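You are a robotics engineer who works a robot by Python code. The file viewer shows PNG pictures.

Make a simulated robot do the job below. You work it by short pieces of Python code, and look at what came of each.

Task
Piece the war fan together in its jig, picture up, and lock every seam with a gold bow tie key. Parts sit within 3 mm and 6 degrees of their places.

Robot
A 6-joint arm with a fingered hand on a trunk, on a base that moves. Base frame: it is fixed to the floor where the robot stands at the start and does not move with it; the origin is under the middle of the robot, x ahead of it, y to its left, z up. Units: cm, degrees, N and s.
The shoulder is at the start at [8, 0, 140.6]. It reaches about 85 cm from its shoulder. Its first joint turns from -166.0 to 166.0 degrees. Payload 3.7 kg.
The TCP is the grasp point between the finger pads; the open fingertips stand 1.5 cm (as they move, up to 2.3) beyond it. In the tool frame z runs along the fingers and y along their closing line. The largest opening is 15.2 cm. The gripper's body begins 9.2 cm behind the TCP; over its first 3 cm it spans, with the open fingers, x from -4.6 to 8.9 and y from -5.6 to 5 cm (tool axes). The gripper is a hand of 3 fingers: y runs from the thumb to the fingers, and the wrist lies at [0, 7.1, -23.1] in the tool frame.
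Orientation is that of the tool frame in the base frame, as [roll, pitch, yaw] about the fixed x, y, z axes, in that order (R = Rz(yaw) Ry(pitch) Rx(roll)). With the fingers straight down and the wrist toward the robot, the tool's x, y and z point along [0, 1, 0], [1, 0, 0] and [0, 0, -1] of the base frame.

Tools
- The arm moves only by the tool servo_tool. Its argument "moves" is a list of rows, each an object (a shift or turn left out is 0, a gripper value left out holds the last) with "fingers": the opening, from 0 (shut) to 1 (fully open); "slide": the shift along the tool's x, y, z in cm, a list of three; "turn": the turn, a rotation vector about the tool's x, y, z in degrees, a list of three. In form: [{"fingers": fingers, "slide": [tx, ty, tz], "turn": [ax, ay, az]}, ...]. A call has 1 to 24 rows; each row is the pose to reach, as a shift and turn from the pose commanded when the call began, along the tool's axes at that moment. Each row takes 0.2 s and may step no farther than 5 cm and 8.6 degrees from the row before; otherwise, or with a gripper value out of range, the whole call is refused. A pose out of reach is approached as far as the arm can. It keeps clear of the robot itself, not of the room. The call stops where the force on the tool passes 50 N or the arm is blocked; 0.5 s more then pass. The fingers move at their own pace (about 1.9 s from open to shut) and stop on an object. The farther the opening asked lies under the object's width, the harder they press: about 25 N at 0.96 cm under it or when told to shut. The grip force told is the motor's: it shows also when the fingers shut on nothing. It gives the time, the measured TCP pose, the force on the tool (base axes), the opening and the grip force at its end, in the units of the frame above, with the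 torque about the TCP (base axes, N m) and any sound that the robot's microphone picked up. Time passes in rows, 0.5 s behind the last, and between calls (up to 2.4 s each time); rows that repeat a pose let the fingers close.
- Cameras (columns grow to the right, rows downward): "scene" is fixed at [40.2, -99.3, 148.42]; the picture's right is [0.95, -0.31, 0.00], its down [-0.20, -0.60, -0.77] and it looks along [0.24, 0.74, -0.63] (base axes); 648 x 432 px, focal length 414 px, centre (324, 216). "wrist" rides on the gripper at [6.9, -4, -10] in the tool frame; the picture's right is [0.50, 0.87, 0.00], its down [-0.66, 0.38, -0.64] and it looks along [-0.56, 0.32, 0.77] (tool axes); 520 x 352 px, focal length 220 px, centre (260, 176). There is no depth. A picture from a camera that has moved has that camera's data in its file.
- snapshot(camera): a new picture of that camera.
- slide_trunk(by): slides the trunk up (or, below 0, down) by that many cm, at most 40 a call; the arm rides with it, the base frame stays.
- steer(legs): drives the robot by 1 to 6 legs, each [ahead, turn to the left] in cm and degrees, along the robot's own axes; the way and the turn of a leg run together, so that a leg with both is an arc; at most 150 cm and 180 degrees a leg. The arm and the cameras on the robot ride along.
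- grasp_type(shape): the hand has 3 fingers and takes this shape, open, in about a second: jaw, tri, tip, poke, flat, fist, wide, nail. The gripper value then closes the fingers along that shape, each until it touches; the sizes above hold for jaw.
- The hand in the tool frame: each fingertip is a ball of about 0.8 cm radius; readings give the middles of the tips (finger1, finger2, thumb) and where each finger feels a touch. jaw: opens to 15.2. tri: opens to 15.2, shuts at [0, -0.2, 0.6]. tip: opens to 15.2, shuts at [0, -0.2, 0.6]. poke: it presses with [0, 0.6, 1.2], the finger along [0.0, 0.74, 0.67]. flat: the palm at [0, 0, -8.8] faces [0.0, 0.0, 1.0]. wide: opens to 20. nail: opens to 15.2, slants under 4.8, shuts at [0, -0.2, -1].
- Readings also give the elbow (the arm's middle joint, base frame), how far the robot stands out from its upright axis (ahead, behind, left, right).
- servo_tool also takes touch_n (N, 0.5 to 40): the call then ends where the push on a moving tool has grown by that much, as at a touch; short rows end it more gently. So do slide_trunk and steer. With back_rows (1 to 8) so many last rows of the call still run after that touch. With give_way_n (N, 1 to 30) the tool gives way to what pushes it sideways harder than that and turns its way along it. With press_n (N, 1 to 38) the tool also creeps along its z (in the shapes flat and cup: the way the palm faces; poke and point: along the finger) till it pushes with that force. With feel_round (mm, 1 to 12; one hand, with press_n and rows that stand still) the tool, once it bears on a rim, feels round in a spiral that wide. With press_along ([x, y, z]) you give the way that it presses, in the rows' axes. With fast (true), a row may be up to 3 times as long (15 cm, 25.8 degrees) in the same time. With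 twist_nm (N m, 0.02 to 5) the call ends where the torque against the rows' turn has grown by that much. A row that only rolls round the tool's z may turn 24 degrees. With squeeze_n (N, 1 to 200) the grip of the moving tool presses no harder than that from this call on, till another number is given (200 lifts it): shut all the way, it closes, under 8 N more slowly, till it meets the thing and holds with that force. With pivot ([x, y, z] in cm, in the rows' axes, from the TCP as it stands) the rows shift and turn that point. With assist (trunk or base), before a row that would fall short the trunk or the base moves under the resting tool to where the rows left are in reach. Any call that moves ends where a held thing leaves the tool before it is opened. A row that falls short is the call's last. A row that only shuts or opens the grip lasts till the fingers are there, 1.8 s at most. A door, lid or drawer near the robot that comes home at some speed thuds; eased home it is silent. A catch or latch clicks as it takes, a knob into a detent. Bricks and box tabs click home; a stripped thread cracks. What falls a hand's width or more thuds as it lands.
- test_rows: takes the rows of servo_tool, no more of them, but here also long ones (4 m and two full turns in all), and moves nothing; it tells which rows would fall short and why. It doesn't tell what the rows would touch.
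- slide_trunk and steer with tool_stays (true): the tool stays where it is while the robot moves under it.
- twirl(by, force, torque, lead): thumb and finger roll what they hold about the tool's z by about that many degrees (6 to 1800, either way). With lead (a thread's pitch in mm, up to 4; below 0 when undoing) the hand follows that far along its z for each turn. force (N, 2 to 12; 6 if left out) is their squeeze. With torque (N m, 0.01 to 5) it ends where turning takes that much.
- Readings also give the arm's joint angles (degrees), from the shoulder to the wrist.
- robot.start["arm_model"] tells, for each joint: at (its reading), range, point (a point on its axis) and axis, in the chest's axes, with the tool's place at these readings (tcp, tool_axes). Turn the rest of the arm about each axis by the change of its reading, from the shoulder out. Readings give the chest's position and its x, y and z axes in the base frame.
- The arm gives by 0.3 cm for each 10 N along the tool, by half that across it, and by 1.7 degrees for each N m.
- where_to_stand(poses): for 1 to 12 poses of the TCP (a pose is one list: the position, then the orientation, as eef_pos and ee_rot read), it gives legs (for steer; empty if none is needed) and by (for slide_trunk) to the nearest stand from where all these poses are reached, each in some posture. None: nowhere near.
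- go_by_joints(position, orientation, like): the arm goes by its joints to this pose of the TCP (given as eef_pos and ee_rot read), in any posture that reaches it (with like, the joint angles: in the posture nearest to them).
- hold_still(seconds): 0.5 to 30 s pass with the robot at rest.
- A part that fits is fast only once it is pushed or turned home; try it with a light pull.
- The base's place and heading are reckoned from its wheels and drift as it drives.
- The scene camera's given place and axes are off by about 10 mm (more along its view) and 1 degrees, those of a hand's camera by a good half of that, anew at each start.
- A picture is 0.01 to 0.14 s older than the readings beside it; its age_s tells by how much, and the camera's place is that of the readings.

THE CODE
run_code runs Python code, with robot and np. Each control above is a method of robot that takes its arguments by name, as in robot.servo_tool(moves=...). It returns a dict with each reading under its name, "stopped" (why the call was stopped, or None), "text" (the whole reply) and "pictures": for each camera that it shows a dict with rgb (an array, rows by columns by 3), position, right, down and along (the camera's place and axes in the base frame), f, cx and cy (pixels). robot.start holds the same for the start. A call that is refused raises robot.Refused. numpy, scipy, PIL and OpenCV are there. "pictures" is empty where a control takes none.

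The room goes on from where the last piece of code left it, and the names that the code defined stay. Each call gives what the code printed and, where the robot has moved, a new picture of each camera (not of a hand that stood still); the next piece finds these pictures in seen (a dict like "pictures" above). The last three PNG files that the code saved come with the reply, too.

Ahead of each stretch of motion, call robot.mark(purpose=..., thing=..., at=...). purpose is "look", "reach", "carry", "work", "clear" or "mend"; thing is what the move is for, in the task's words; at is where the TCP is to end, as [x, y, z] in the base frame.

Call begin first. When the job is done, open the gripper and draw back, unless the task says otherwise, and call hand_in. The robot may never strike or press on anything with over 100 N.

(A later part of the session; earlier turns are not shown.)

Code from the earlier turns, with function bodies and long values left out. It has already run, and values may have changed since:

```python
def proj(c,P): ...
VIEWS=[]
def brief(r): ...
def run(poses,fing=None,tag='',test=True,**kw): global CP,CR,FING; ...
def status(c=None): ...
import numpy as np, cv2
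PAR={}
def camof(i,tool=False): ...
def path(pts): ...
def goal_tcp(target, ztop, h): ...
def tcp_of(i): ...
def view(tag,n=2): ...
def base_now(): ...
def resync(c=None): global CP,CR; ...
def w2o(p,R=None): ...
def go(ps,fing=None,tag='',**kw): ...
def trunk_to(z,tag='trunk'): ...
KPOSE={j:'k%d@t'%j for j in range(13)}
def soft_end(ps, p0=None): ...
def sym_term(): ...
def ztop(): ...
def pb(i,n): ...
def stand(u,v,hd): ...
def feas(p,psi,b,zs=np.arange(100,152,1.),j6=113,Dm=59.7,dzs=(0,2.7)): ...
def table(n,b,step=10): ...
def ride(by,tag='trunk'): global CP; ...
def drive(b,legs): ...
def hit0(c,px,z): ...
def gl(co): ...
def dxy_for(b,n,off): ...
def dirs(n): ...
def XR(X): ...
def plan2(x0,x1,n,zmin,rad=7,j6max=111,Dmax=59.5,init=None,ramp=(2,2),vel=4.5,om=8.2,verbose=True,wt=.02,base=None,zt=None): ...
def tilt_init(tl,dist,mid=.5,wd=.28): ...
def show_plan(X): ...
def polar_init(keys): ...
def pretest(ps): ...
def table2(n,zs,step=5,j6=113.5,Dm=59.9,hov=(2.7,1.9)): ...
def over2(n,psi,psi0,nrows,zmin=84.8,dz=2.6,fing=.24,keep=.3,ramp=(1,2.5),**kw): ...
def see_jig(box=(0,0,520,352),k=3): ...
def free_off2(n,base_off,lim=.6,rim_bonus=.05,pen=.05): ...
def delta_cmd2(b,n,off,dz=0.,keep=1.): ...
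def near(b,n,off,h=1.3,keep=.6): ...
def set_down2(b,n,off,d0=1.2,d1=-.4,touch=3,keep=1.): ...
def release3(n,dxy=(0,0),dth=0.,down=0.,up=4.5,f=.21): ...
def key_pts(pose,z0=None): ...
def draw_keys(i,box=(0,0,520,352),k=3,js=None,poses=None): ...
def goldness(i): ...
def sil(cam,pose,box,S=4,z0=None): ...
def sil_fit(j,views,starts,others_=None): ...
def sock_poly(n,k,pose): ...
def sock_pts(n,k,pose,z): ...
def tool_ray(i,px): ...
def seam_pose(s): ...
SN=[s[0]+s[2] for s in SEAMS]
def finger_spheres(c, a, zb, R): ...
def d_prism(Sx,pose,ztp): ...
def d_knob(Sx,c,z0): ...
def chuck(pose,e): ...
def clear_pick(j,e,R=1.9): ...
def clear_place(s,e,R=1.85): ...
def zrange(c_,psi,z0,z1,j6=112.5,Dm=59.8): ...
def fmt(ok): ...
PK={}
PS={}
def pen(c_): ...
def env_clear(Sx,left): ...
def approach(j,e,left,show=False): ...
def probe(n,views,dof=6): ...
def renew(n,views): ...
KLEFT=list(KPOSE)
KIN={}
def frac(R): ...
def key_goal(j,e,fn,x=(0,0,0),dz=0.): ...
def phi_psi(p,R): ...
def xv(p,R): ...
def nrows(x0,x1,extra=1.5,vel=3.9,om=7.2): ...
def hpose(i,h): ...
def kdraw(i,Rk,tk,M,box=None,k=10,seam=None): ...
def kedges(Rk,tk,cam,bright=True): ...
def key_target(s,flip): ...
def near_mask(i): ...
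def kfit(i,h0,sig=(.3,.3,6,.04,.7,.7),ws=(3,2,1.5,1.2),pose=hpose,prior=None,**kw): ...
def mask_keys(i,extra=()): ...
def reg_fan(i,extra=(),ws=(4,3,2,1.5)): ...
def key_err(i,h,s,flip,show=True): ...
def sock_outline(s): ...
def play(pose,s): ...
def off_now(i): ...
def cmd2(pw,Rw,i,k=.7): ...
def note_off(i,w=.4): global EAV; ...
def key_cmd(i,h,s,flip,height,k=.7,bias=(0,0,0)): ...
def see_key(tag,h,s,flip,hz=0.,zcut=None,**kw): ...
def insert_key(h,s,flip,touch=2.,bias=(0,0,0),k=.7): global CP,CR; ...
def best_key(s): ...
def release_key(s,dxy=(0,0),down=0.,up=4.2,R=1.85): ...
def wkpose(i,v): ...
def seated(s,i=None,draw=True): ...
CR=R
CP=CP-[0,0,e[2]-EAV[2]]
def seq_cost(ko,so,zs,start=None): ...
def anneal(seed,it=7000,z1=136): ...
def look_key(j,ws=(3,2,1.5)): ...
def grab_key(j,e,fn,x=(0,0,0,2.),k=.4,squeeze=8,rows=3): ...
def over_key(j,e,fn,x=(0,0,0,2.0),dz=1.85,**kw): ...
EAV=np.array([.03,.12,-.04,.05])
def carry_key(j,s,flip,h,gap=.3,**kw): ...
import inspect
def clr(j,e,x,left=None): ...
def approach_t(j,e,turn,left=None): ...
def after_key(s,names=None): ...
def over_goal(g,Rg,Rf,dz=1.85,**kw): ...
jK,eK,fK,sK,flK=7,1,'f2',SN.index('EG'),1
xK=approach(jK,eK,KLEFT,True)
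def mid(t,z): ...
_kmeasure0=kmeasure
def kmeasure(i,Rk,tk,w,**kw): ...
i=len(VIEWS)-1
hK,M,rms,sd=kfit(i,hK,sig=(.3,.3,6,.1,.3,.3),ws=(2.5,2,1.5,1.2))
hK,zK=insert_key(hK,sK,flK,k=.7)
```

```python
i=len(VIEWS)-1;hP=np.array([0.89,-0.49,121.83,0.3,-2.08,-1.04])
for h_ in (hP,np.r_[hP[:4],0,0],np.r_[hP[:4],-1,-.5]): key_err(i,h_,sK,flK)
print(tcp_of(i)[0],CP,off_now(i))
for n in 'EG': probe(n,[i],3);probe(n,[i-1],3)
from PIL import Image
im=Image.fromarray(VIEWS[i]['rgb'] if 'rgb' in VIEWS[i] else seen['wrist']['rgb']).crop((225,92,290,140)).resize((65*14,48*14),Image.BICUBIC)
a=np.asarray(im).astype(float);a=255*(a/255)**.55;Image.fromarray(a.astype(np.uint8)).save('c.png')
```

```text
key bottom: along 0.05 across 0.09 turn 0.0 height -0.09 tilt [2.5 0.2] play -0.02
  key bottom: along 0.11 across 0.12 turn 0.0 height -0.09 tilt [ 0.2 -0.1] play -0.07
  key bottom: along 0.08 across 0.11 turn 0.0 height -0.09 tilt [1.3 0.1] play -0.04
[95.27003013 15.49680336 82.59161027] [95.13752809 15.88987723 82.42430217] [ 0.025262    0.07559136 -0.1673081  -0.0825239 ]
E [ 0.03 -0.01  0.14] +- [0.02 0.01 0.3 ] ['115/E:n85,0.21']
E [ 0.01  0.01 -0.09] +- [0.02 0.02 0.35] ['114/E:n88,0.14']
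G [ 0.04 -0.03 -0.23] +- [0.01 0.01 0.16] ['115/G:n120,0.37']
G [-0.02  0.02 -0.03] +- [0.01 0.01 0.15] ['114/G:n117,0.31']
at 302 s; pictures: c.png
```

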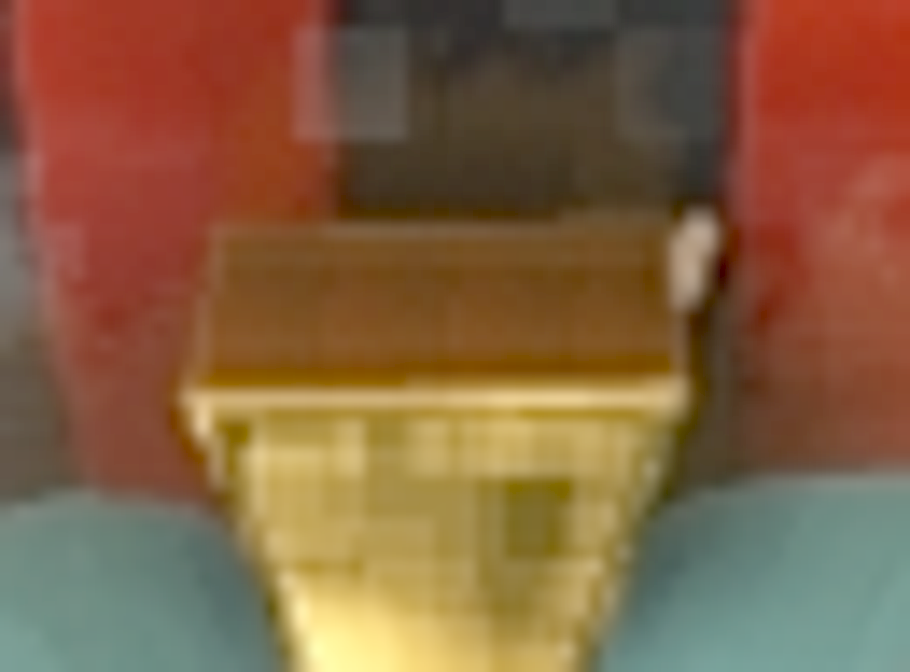

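```python
def retry_key(h,s,flip,gain=1.,touch=2.5,lift=.08,bias=(0,0,0)):
    global CP,CR
    i=len(VIEWS)-1;p,R=key_cmd(i,h,s,flip,0,1.,bias);eo=off_now(i);cur,hz=key_err(i,h,s,flip,False);p[:2]=CP[:2]+gain*(p[:2]-CP[:2]);deep=h[3]+PAR['key'][3]-1.4;print('shift',(p-CP).round(2))
    z0=p[2]+hz+lift;z1=p[2]-deep-.1;n=int(np.ceil((z0-z1)/.15))
    r=run(path([(np.r_[p[:2],z0],R,2),(np.r_[p[:2],z1],R,n)]),tag='insK',touch_n=touch)
    c,h2,z=see_key('insK',h,s,flip,zcut=ztop()+.1,sig=(.05,.05,1,.04,.5,.5))
    if r['stopped']: CR=R;CP=np.r_[p[:2],w2o(*tcp_of(c['i']))[0][2]+eo[2]]
    brief(r);return h2,z
hK=np.r_[hP[:4],-1.5,-.7];hK,zK=retry_key(hK,sK,flK)
```

```text
shift [-0.1  -0.06  0.09]
STOPPED stopped in row 6: the force on the tool changed by as much as was asked; the commanded pose now lies on the row's line, as far along as the tool got
view 116 [ 0.08 -0.05 -0.03  0.2   0.   -0.11] J111/0.12 C39/0.13 H104/0.42 E91/0.33 G102/0.50 F64/0.14 B176/0.28 D138/0.25
  held [  0.9   -0.47 121.01   0.31  -1.49  -0.55] 88 0.53 [ 0.58 -0.14]
  key bottom: along 0.00 across -0.03 turn -0.8 height -0.38 tilt [1.7 0.3] play 0.04
t 303.9 pos [95.01, 15.64, 82.39] rot [179.9, 0.0, -55.2] F [0.9, 0.3, 0.6] T [-0.01, -0.01, -0.02] w 1.14 gf 8.2 stop stopped in row 6: the force on the tool changed by as much as was asked; the commanded pose now lies on the row's line, as far along as the tool got
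  tips [[1.1, 0.71, 0.56], [-1.13, 0.56, 0.64], [-0.02, -1.3, 0.51]] q [-7.8, 39.9, 0.0, 43.5, 23.6, -49.5, 141.8] chest [31.48, 6.28, 135.86]
at 304 s; pictures: scene, wrist, a.png
```

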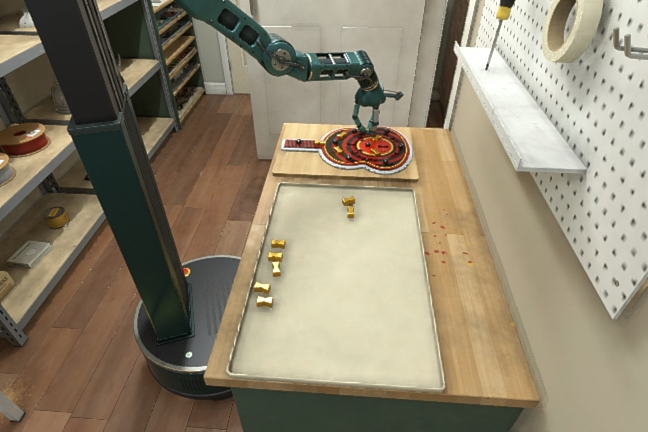

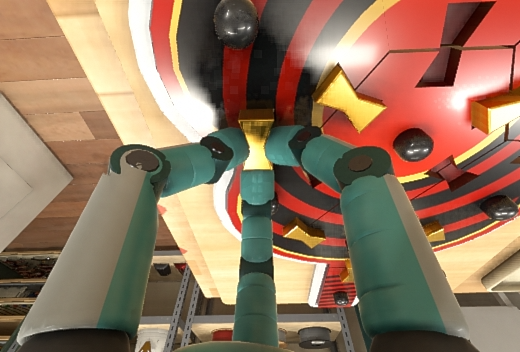

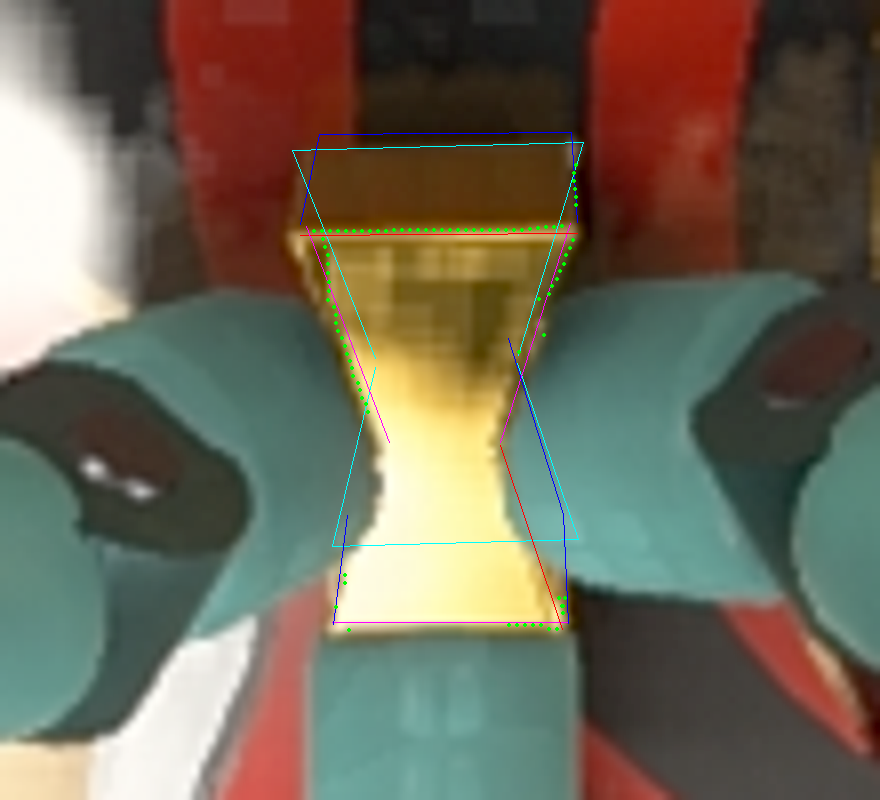

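```python
c=release_key(sK);after_key(sK,'EGFD')
for s in KIN:
    if s!=sK: 
        try: seated(s,draw=False)
        except Exception as ex: print(SN[s],ex)
```

```text
t 306.4 pos [94.97, 15.76, 86.48] rot [179.9, 0.1, -55.2] F [-0.1, -0.2, -0.3] T [-0.01, -0.01, -0.01] w 2.3 gf 0.1 stop None
  tips [[1.58, 0.92, 0.59], [-1.55, 0.9, 0.62], [0.0, -1.92, 0.61]] q [-7.8, 38.1, 0.0, 56.2, 20.6, -59.6, 146.9] chest [31.51, 6.28, 135.86]
  view 117 camTCP [95.13 15.68 86.62] [179.83   0.18 -55.24] cmd [95.04 15.83 86.35] [180.     0.   -55.36]
view 117 [-0.08  0.11 -0.09  0.03 -0.08  0.02] J147/0.18 C101/0.12 H105/0.41 E79/0.20 G134/0.37 F58/0.14 A70/0.36 B243/0.25 D135/0.30
  EG key off [0.01 0.03 0.77] top over fan 0.74 +-0.10 tilt [-0.2 -1. ] 104 0.45
E [ 0.01 -0.02  0.22] +- [0.02 0.01 0.19] ['117/E:n78,0.11']
G [0.02 0.01 0.16] +- [0.02 0.02 0.21] ['117/G:n140,0.31']
F [-0.   -0.   -0.08] +- [0.01 0.05 0.65] ['117/F:n58,0.11']
D [-0.   -0.01 -0.14] +- [0.01 0.01 0.16] ['117/D:n135,0.17']
[ 0.    0.13 -0.19  0.01] [0, 1, 2, 3, 4, 10, 11] ['AD', 'GD', 'HE', 'BH', 'HC', 'EG']
  AD key off [ 0.05  0.01 -0.78] top over fan 0.87 +-0.06 tilt [-0.4  0.7] 158 0.33
  GD key off [-0.02  0.03  1.5 ] top over fan 0.59 +-0.12 tilt [0.3 2.2] 140 0.35
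  HE key off [-0.   -0.    0.04] top over fan 0.76 +-0.04 tilt [0.3 0.8] 73 0.14
  BH key off [0. 0. 0.] top over fan 0.79 +-9.00 tilt [0. 0.] 0 9
  HC key off [ 0.  -0.  -0.2] top over fan 0.81 +-0.03 tilt [-0.7 -0.8] 51 0.33
at 306 s; pictures: scene, wrist, a.png
```

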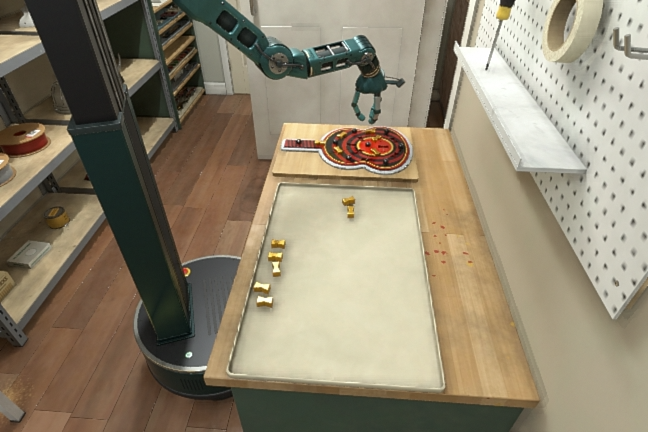

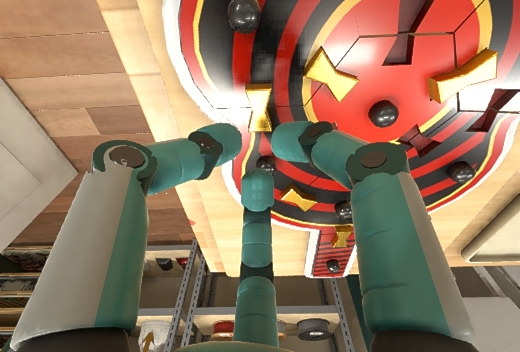

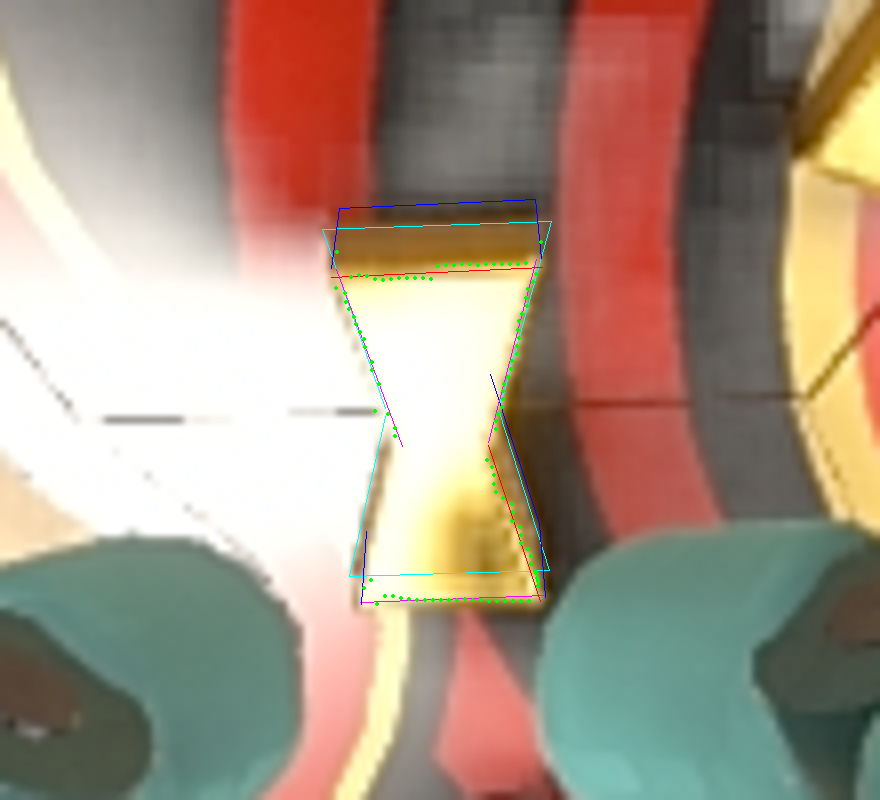

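```python
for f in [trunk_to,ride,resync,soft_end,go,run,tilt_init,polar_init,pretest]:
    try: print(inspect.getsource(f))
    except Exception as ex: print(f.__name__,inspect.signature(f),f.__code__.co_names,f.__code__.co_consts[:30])
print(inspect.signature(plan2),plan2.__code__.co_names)
plan=[(4,0,'th','FA',0),(1,0,'th','AB',0),(2,0,'th','FD',0),(3,0,'f2','ED',0),(0,0,'f2','GF',0),(10,1,'f1','BD',0),(11,1,'th','HD',1)]
for j,e,fn,s,e2 in plan:
    s=SN.index(s);print(j,e,fn,PK[j,e,fn][0],fmt(PK[j,e,fn][1]),'->',SN[s],PS[s,e2,fn][0],fmt(PS[s,e2,fn][1]))
```

```text
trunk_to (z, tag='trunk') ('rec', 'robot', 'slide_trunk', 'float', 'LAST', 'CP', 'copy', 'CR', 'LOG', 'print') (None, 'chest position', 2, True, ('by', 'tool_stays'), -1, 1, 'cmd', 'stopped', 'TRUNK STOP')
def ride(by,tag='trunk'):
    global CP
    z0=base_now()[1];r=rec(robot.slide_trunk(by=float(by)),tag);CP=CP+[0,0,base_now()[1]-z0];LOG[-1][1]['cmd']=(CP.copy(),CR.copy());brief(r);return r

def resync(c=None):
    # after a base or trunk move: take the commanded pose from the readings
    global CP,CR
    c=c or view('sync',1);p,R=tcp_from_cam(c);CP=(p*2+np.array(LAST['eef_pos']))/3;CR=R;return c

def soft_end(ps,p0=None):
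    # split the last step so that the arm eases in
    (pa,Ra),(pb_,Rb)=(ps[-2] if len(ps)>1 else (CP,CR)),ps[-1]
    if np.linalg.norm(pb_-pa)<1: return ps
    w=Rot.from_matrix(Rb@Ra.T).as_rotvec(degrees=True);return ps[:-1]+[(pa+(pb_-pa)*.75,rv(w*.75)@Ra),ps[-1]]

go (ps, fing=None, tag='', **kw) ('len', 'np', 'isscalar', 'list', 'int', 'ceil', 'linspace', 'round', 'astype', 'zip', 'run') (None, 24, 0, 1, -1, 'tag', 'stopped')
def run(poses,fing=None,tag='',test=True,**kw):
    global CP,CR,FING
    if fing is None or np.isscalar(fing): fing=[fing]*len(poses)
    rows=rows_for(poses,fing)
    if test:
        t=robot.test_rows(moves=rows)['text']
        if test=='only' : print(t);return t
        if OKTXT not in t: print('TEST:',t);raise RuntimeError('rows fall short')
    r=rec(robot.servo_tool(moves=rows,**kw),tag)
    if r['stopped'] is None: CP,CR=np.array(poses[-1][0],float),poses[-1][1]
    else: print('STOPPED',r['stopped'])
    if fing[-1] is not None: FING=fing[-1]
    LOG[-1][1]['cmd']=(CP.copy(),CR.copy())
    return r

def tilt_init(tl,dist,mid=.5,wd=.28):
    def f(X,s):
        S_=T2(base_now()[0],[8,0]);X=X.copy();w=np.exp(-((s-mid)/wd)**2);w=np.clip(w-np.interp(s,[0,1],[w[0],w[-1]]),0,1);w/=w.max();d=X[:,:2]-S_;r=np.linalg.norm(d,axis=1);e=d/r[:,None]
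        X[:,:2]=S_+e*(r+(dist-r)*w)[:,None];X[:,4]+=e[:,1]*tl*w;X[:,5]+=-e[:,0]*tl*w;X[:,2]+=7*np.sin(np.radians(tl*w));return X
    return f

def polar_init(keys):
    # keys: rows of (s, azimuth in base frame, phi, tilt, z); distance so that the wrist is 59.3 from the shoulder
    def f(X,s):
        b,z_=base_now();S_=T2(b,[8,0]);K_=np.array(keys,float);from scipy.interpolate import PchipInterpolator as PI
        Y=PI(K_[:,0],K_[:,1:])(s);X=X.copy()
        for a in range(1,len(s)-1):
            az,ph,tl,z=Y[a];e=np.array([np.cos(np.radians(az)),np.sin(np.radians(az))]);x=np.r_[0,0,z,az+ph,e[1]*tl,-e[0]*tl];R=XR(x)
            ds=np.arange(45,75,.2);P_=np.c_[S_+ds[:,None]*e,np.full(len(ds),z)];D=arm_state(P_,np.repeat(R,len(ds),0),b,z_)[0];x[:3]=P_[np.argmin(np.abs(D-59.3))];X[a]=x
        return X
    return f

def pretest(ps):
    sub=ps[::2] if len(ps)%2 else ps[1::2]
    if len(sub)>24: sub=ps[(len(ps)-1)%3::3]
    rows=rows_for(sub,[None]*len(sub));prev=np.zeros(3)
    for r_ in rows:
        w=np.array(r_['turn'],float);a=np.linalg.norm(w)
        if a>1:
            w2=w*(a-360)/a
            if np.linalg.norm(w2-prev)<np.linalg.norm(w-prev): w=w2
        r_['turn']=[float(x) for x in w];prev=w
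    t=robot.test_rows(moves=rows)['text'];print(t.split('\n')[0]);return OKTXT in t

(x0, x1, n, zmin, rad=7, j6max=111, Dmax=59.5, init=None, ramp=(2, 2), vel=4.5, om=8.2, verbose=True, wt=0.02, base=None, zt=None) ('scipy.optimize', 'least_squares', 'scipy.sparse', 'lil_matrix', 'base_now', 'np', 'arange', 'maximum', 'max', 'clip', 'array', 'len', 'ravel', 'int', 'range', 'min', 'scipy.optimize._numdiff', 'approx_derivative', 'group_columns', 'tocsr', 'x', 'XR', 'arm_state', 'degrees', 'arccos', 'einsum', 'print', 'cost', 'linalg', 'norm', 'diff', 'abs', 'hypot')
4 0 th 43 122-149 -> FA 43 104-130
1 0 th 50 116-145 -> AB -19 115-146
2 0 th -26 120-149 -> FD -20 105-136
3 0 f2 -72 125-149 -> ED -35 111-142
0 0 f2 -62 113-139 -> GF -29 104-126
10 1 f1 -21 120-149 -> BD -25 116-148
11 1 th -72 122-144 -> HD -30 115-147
at 306 s; pictures: none, as the robot has not moved
```

```python
jK,eK,fK,sK,flK=4,0,'th',SN.index('FA'),0
xK=approach(jK,eK,KLEFT,True);by=125.5-base_now()[1]
g,Rg=key_goal(jK,eK,fK,xK,1.85);p,R=cmd2(g,Rg,len(VIEWS)-1,0.);p=p-[0,0,by];x0,x1=xv(CP,CR),xv(p,R)
ps,X=plan2(x0,x1,nrows(x0,x1),84.9,ramp=(1.2,1.2),j6max=112.3,Dmax=59.7,rad=4);ps[-1]=(p,R);ps=soft_end(ps);show_plan(X);print(by,pretest(ps))
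```

```text
key 4 end 0 shift [ 0. -0.] turn 0.0 R 2.04 {4: 0.45}
plan2 n17 cost 9.5 step 3.9/3.7 Dmax 56.6 j6 98 j7 -156..-141 el 102 tilt 0 z 86.3-92.4
[[  81.7   51.    86.3   34.6    0.    77.9   45.1  109.4   56.6   59.3 -146.9  111. ]
 [  80.8   48.5   86.6   32.     0.    76.7   42.7  109.7   54.5   63.5 -149.6  109.1]
 [  79.7   45.6   86.9   29.1    0.    75.3   40.1  110.    52.3   67.3 -152.   107.4]
 [  78.6   42.5   87.3   25.9    0.    73.9   37.2  110.3   50.    70.8 -153.8  106. ]
 [  77.4   39.2   87.6   22.5    0.    72.4   34.2  110.7   47.7   73.9 -155.1  104.9]
 [  76.1   35.8   88.    19.     0.    70.8   31.2  111.1   45.4   76.6 -155.9  104. ]
 [  74.8   32.3   88.4   15.3    0.    69.2   28.   111.4   43.3   79.2 -156.1  103.2]
 [  73.4   28.8   88.8   11.6    0.    67.6   24.8  111.8   41.4   81.5 -155.8  102.7]
 [  72.1   25.2   89.2    7.9    0.    66.    21.6  112.2   39.7   83.6 -154.9  102.3]
 [  70.7   21.5   89.6    4.2    0.    64.4   18.4  112.6   38.2   85.7 -153.6  102.1]
 [  69.4   17.9   89.9    0.4    0.    62.9   15.2  113.    37.1   87.7 -151.8  102. ]
 [  68.1   14.4   90.3   -3.3    0.    61.4   12.   113.4   36.4   89.7 -149.8  101.9]
 [  66.8   10.9   90.7   -6.9    0.    59.9    9.   113.8   35.9   91.6 -147.8  101.9]
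 [  65.5    7.5   91.1  -10.4    0.    58.6    6.   114.2   35.9   93.4 -145.8  101.9]
 [  64.3    4.2   91.4  -13.8    0.    57.3    3.1  114.5   36.1   94.9 -144.1  102. ]
 [  63.1    1.1   91.8  -17.     0.    56.1    0.4  114.8   36.6   96.2 -142.6  102.2]
 [  62.    -1.8   92.1  -19.9    0.    55.    -2.1  115.2   37.2   97.1 -141.4  102.4]
 [  61.1   -4.3   92.4  -22.6    0.    54.    -4.3  115.4   37.9   97.6 -140.5  102.7]]
every row is in reach
-10.360000000000014 True
at 306 s; pictures: scene, wrist
```

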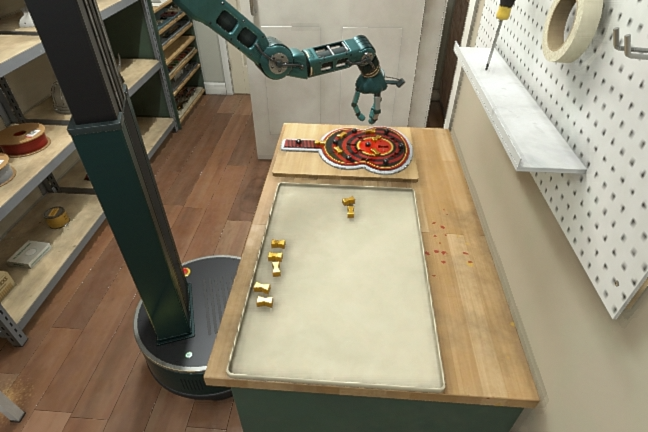

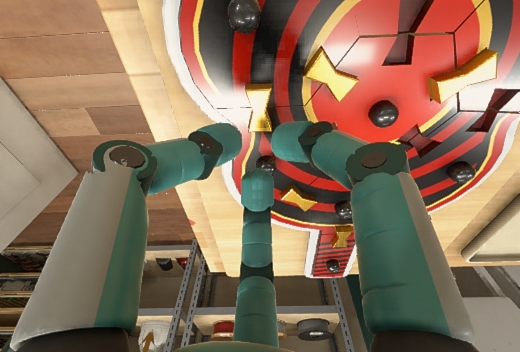

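```python
robot.mark(purpose='reach',thing='gold bow tie key',at=list(w2o(g-[0,0,1.85])))
r=go(ps,frac(xK[3]),tag='toK4');brief(r);c=view('aboveK4')
if not r['stopped']:
    r=ride(by);c=view('overK4');status(c);vK=look_key(jK);print(off_now(c['i']))
```

```text
t 310.4 pos [54.86, -27.46, 92.67] rot [-179.7, 0.1, -112.7] F [0.0, 0.1, 0.1] T [-0.01, 0.01, -0.01] w 2.64 gf 0.1 stop None
  tips [[1.78, 0.99, 0.58], [-1.87, 0.97, 0.63], [-0.01, -2.1, 0.61]] q [72.9, 9.2, 0.0, 117.8, 30.8, -98.0, 140.9] chest [31.49, 6.27, 135.86]
t 312.2 pos [54.71, -27.45, 82.46] rot [-179.8, 0.1, -112.7] F [-0.5, 0.5, 0.5] T [-0.04, 0.02, 0.01] w 2.64 gf 0.1 stop None
  tips [[1.78, 0.99, 0.58], [-1.87, 0.97, 0.63], [-0.01, -2.1, 0.61]] q [72.8, 9.2, 0.0, 118.0, 30.7, -98.1, 141.0] chest [31.45, 6.21, 125.44]
t 312.2 pos [54.71, -27.45, 82.46] rot [-179.8, 0.1, -112.7] F [-0.5, 0.5, 0.5] T [-0.04, 0.02, 0.01] w 2.64 gf 0.1 stop None
  tips [[1.78, 0.99, 0.58], [-1.87, 0.97, 0.63], [-0.01, -2.1, 0.61]] q [72.8, 9.2, 0.0, 118.0, 30.7, -98.1, 141.0] chest [31.45, 6.21, 125.44]
  view 119 camTCP [ 54.82 -27.35  82.37] [-179.81   -0.05 -112.55] cmd [ 54.8  -27.34  81.95] [-180.      0.   -112.57]
view [ 0.08 -0.2  -0.02  0.11 -0.12  0.08] ['119/K:n76,0.18', '119/J:n23,0.23'] 
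 key 4 sil [ 0.02 -0.22  2.76] edges [ 0.02 -0.16 -0.13] 119 0.3
[-0.09307631  0.20548782 -0.39909225 -0.08881192]
at 312 s; pictures: scene, wrist, b.png
```

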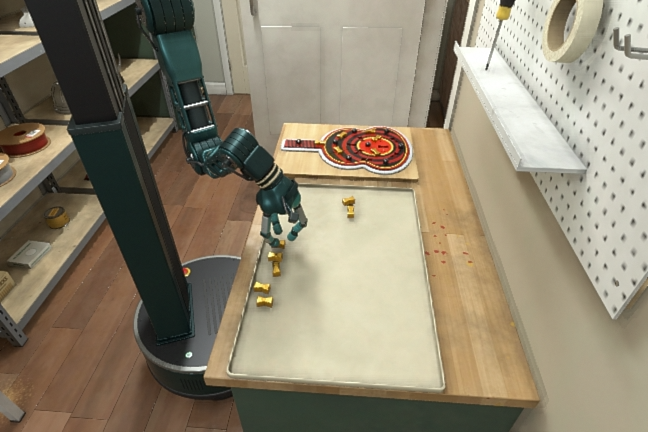

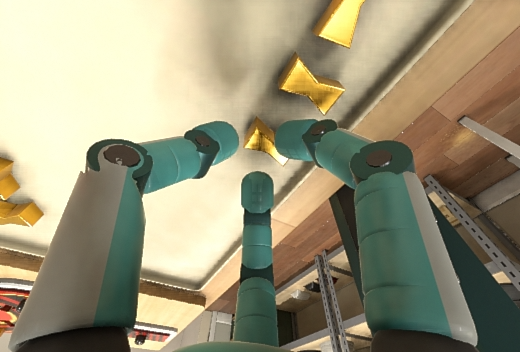

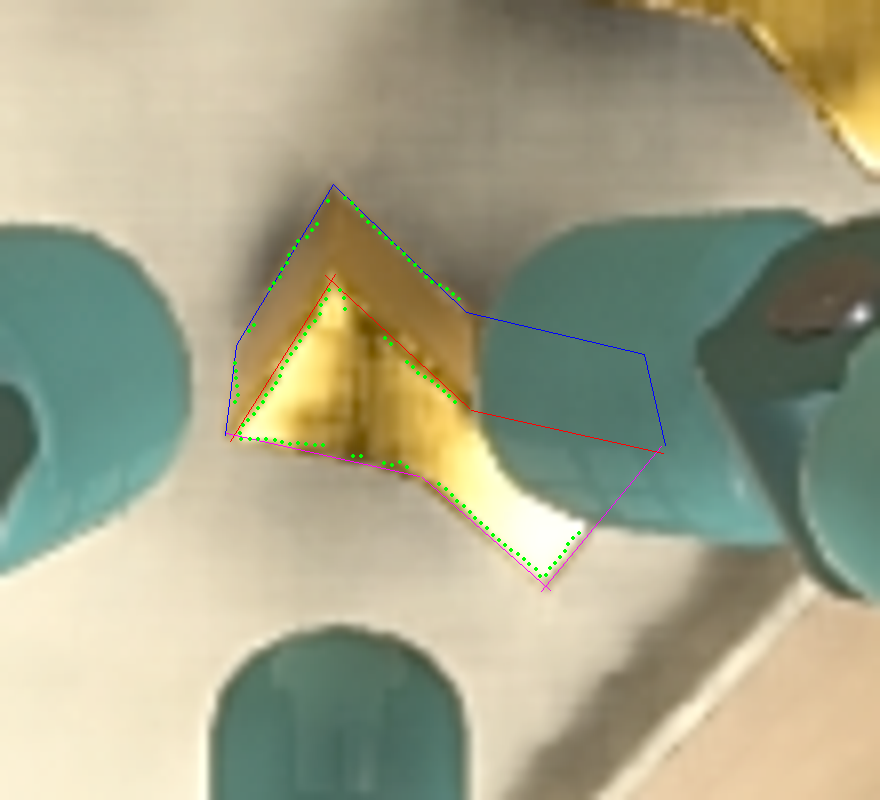

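```python
PAR[KPOSE[jK]][:]=vK;EAV[2]=-.3;hK=grab_key(jK,eK,fK,xK,k=.6);print(hK)
```

```text
t 315.2 pos [54.81, -27.65, 80.26] rot [-179.8, 0.1, -112.7] F [0.3, -0.2, 0.0] T [-0.02, 0.0, 0.0] w 1.24 gf 8.3 stop None
  tips [[1.15, 0.62, 0.58], [-1.1, 0.56, 0.65], [-0.06, -1.24, 0.54]] q [72.8, 7.9, 0.0, 114.7, 30.5, -94.2, 138.6] chest [31.46, 6.2, 125.44]
  view 120 camTCP [ 54.86 -27.63  80.33] [-179.8     0.06 -112.6 ] cmd [ 54.77 -27.46  79.99] [-180.      0.   -112.75]
[[0.68, 0.45, 0.59], [-0.56, 0.54, 0.61], [-0.03, -0.58, 0.46]]
view [ 0.05  0.04 -0.09  0.   -0.08 -0.07] held [  0.07   0.96 179.96   0.14   0.     0.  ] -> [ -0.01   1.03 180.41   0.31   1.38   0.15] 84 0.37
[ -0.00688346   1.02506544 180.40959899   0.30890581   1.38421262   0.14931369]
at 315 s; pictures: scene, wrist, b.png
```

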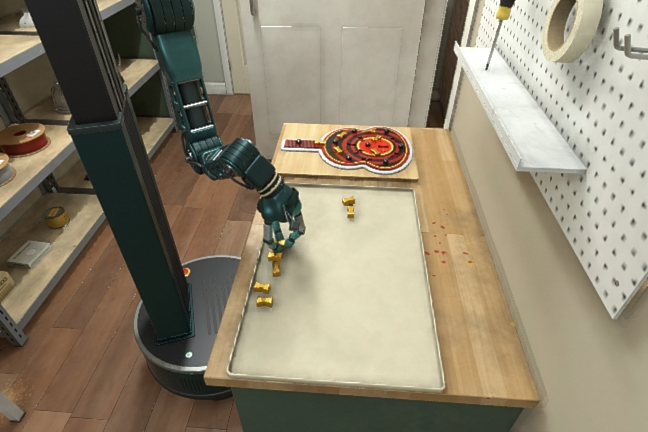

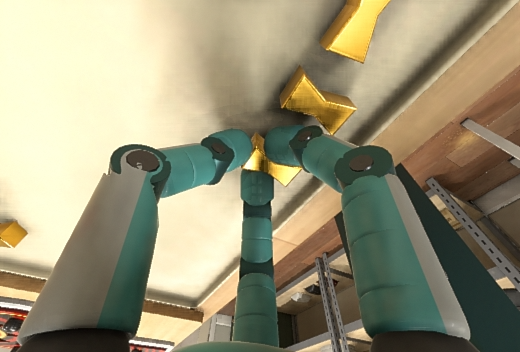

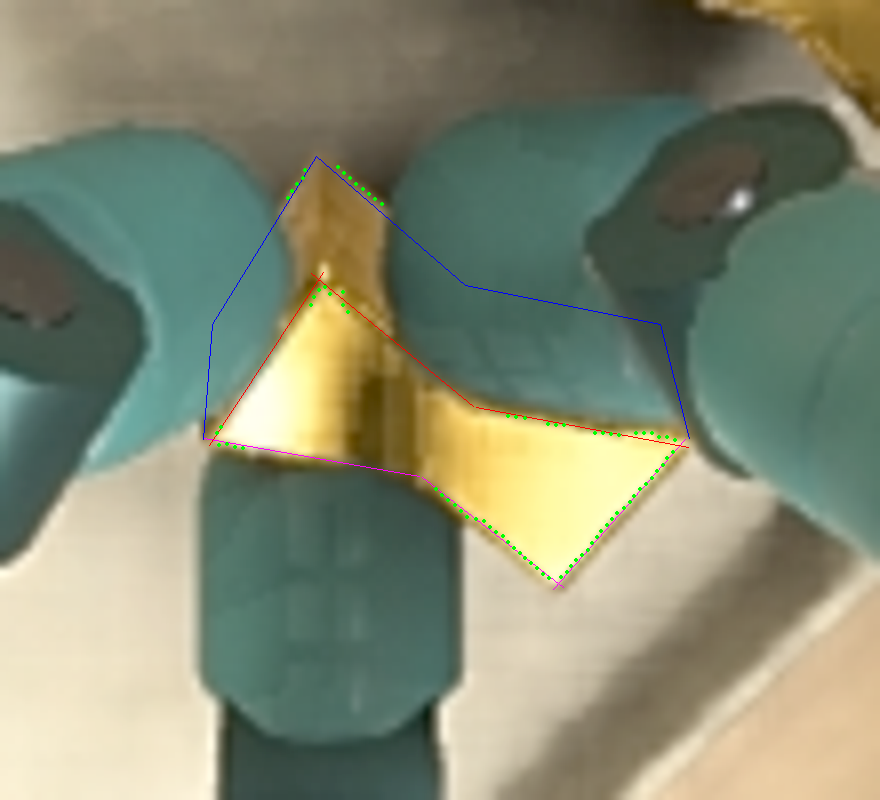

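```python
def plan_carry(j,s,flip,h,gap=.3,show=True,**kw):
    T=key_target(s,flip);hh=h.copy();hh[4:]=0;g,Rg=goal_tcp(T,ztop()+gap+PAR['key'][3],hh);p,R=cmd2(g,Rg,len(VIEWS)-1,0.)
    x0,x1=xv(CP+[0,0,2.1],CR),xv(p+[0,0,1.5],R)
    ps,X=plan2(x0,x1,kw.pop('n',None) or nrows(x0,x1),85.1,ramp=kw.pop('ramp',(2,1.2)),j6max=kw.pop('j6max',112.3),Dmax=59.7,rad=3,**kw);ps[-1]=(p+[0,0,1.5],R)
    ps=[(CP+[0,0,.7],CR),(CP+[0,0,2.1],CR)]+ps+[(p+[0,0,.6],R),(p,R)]
    if show: show_plan(X)
    return pretest(ps),ps,g
def do_carry(j,s,flip,h,ps,g,gap=.3):
    robot.mark(purpose='carry',thing='gold bow tie key',at=list(w2o(g-[0,0,gap+.4])))
    r=go(ps,tag='carryK%d'%j);brief(r);print(r.get('touch'));c,h2,z=see_key('hoverK%d'%j,h,s,flip,gap);print('  e',off_now(c['i']).round(2));return h2,z
ok,ps,g=plan_carry(jK,sK,flK,hK)
```

```text
plan2 n15 cost 9.7 step 3.8/4.4 Dmax 57.2 j6 104 j7 -151..-132 el 92 tilt 0 z 82.1-87.5
[[  61.1   -4.4   82.1  -22.8    0.    54.    -4.4  105.2   37.9   97.8 -140.8   92.3]
 [  62.7   -2.2   83.6  -19.6    0.    55.6   -2.5  106.7   36.8  100.4 -143.5   92.4]
 [  64.5    0.3   85.1  -16.     0.    57.4   -0.5  108.2   35.9  102.7 -146.1   92.6]
 [  66.4    3.1   86.1  -12.2    0.1   59.4    1.8  109.2   35.5  104.  -148.2   92.9]
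 [  68.4    6.    86.8   -8.1    0.1   61.5    4.2  109.9   35.5  104.5 -149.8   93.1]
 [  70.5    9.    87.2   -3.9    0.2   63.7    6.7  110.3   36.1  104.1 -150.9   93.4]
 [  72.7   12.    87.4    0.4    0.2   66.1    9.3  110.5   37.   103.2 -151.4   93.8]
 [  74.9   15.1   87.5    4.7    0.3   68.5   11.9  110.5   38.4  101.7 -151.5   94.4]
 [  77.1   18.3   87.4    9.1    0.3   70.9   14.6  110.5   40.2   99.8 -150.9   95. ]
 [  79.3   21.4   87.2   13.4    0.3   73.4   17.3  110.3   42.3   97.4 -149.8   95.8]
 [  81.4   24.4   87.    17.7    0.2   75.9   19.9  110.    44.6   94.7 -148.2   96.8]
 [  83.5   27.4   86.6   21.9    0.2   78.4   22.5  109.6   47.    91.5 -146.    98. ]
 [  85.6   30.3   86.1   26.     0.1   80.8   25.   109.2   49.6   88.  -143.3   99.4]
 [  87.5   33.    85.6   29.8    0.    83.1   27.4  108.6   52.2   84.  -140.   101.1]
 [  89.2   35.6   84.9   33.4    0.    85.3   29.7  108.    54.8   79.5 -136.2  103. ]
 [  90.8   37.8   84.2   36.5    0.    87.2   31.7  107.3   57.2   74.2 -131.6  105.4]]
every row is in reach
at 315 s; pictures: scene, wrist
```

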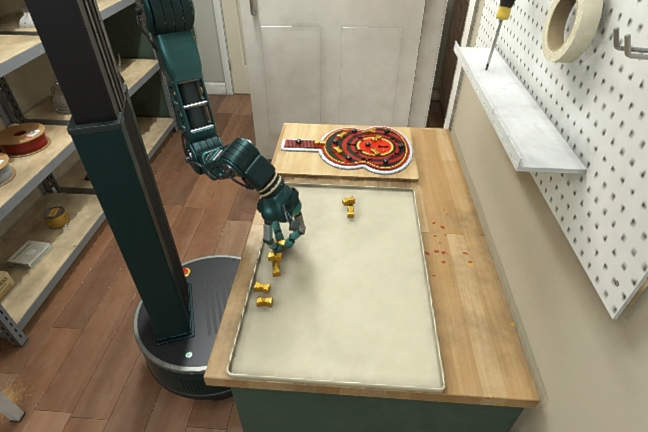

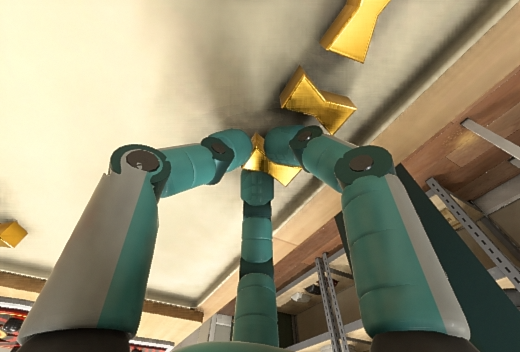

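```python
hK,zK=do_carry(jK,sK,flK,hK,ps,g)
```

```text
t 319.5 pos [98.48, -0.08, 82.84] rot [180.0, -0.3, -53.8] F [-1.1, -0.4, -0.3] T [0.0, -0.02, -0.03] w 1.22 gf 7.6 stop None
  tips [[1.15, 0.62, 0.58], [-1.1, 0.56, 0.65], [-0.06, -1.24, 0.54]] q [9.6, 48.3, 0.0, 50.6, 29.7, -71.6, 130.3] chest [31.49, 6.22, 125.45]
[[0.56, 0.55, 0.64], [-0.48, 0.43, 0.63], [-0.01, -0.6, 0.36]]
view 121 [-0.02  0.05 -0.11  0.12 -0.03  0.05] J116/0.39 C16/0.42 H97/0.37 E68/0.26 G187/0.39 F89/0.45 A115/0.30 B197/0.31 D118/0.38
  held [  0.05   0.99 180.38   0.26   1.39   0.73] 73 0.2 [0.43 0.35]
  key bottom: along 0.11 across -0.16 turn -0.4 height 0.26 tilt [-1.6 -0.3] play -0.10
  e [-0.09  0.18 -0.21  0.33]
at 319 s; pictures: scene, wrist, a.png
```

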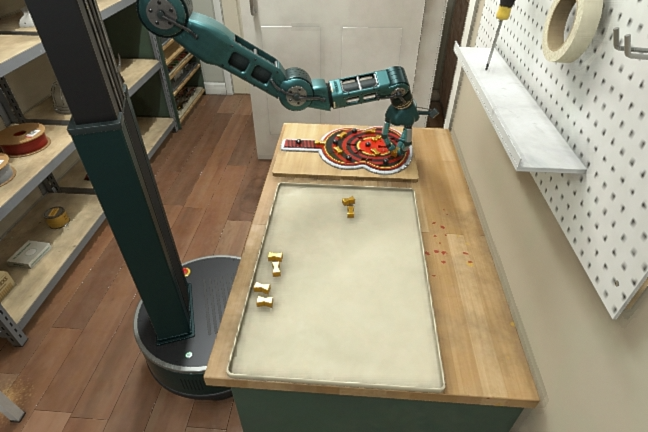

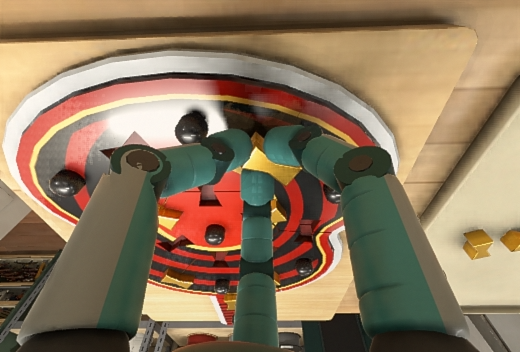

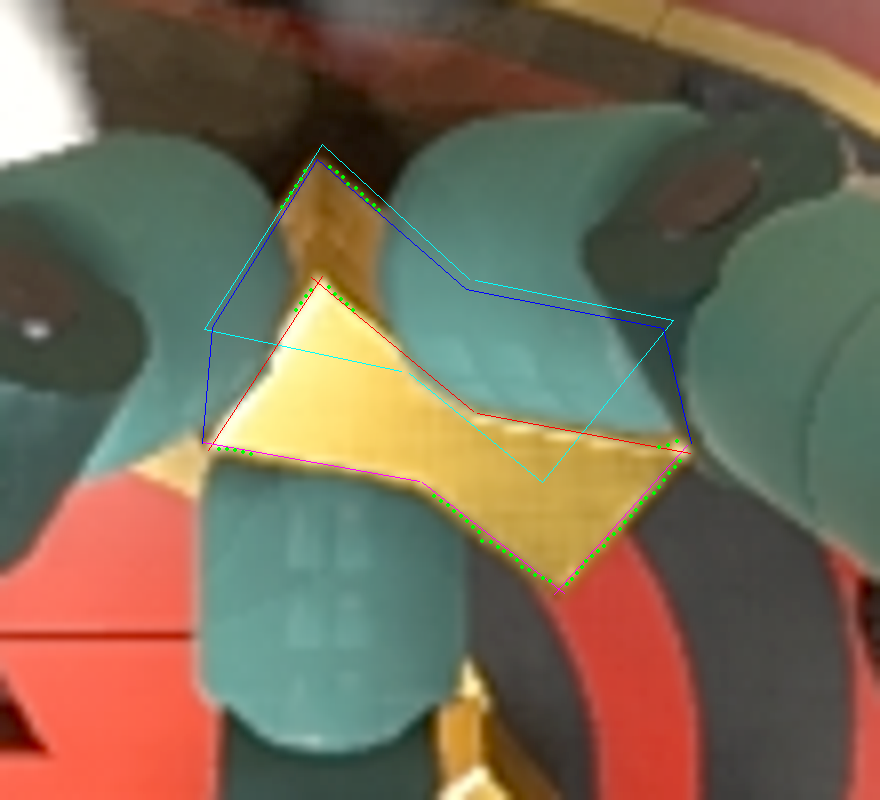

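```python
hK,zK=insert_key(hK,sK,flK,k=.8)
```

```text
STOPPED stopped in row 7: the force on the tool changed by as much as was asked; the commanded pose now lies on the row's line, as far along as the tool got
view 122 [-0.01  0.03 -0.08  0.12 -0.07 -0.01] J101/0.47 C18/0.42 H99/0.35 E59/0.30 G200/0.36 F130/0.30 A123/0.27 B198/0.30 D117/0.43
  held [  0.06   0.98 180.27   0.24   0.67   1.31] 60 0.32 [0.35 0.  ]
  key bottom: along -0.03 across 0.08 turn 0.1 height -0.32 tilt [-1.3  0.7] play -0.01
t 321.8 pos [98.2, 0.1, 82.24] rot [180.0, -0.1, -53.3] F [-0.7, 0.6, 1.6] T [0.04, 0.02, -0.01] w 1.2 gf 7.9 stop stopped in row 7: the force on the tool changed by as much as was asked; the commanded pose now lies on the row's line, as far along as the tool got
  tips [[1.15, 0.62, 0.58], [-1.1, 0.56, 0.65], [-0.06, -1.24, 0.54]] q [9.5, 47.7, 0.0, 50.5, 30.0, -71.2, 129.5] chest [31.45, 6.22, 125.44]
[[0.61, 0.52, 0.63], [-0.64, 0.55, 0.78], [0.02, -0.6, 0.49]]
at 322 s; pictures: scene, wrist, a.png
```

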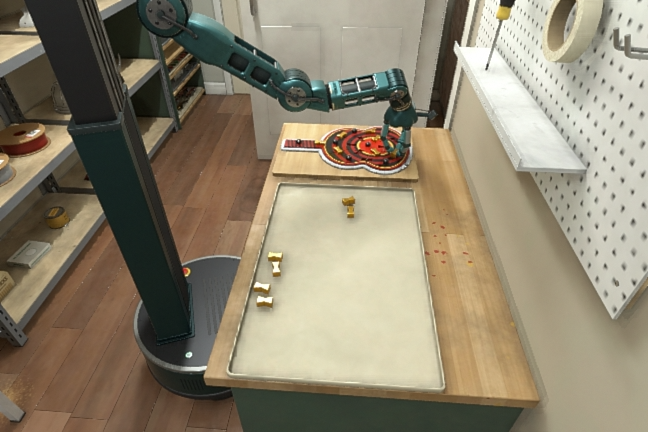

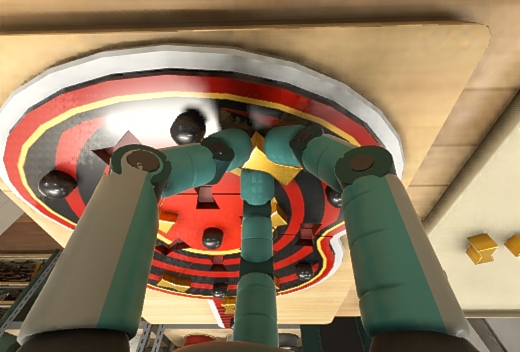

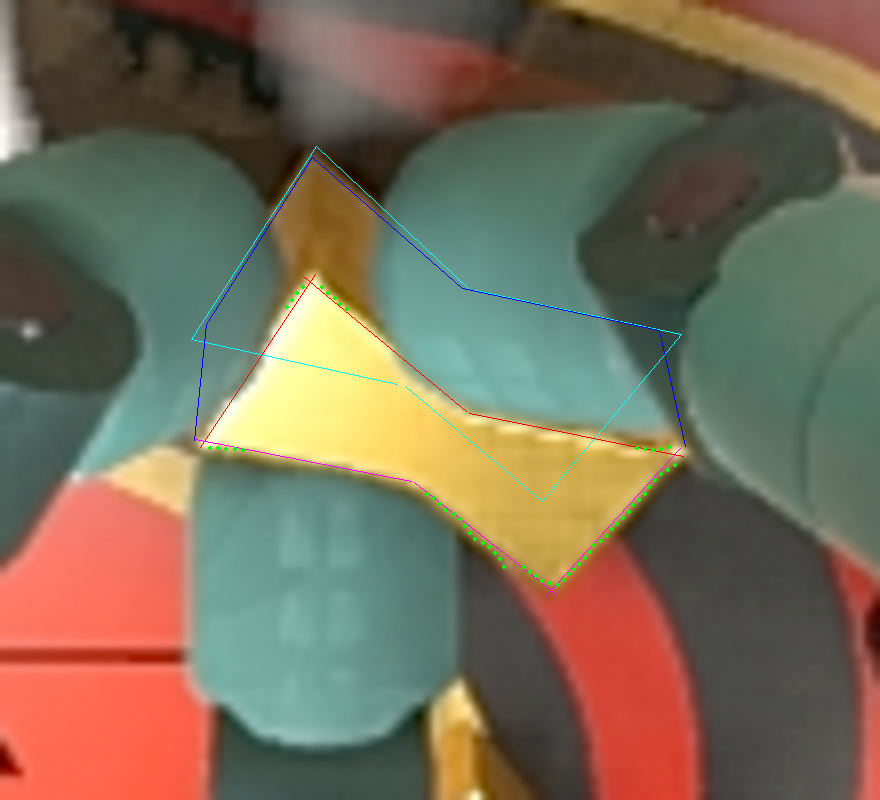

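```python
c=release_key(sK);after_key(sK,'FAGD')
```

```text
t 324.2 pos [98.22, -0.0, 86.32] rot [-179.9, -0.2, -53.3] F [0.2, -0.2, 0.3] T [-0.02, -0.02, 0.02] w 2.05 gf 0.1 stop None
  tips [[1.65, 0.86, 0.58], [-1.61, 0.87, 0.55], [0.0, -1.83, 0.67]] q [9.5, 48.6, 0.0, 57.6, 28.9, -78.1, 133.6] chest [31.47, 6.22, 125.44]
  view 123 camTCP [98.31  0.05 86.37] [-179.99   -0.11  -53.3 ] cmd [98.2   0.22 86.29] [180.     0.   -53.17]
view 123 [-0.07  0.03  0.03  0.1  -0.02  0.  ] J149/0.43 C20/0.16 H111/0.29 E106/0.26 G194/0.54 F219/0.39 A175/0.28 B212/0.31 D109/0.36
  FA key off [ 0.03  0.01 -0.25] top over fan 0.84 +-0.09 tilt [-0.3  0.6] 66 0.21
F [0.   0.02 0.22] +- [0.01 0.01 0.09] ['123/F:n217,0.35']
A [-0.02 -0.   -0.03] +- [0.02 0.01 0.19] ['123/A:n176,0.26']
G [ 0.03 -0.03 -0.14] +- [0.01 0.02 0.17] ['123/G:n195,0.27']
D [ 0.01 -0.03  0.04] +- [0.02 0.02 0.36] ['123/D:n108,0.23']
[-0.02  0.13 -0.22  0.06] [0, 1, 2, 3, 10, 11] ['AD', 'GD', 'HE', 'BH', 'HC', 'EG', 'FA']
at 324 s; pictures: scene, wrist, a.png
```

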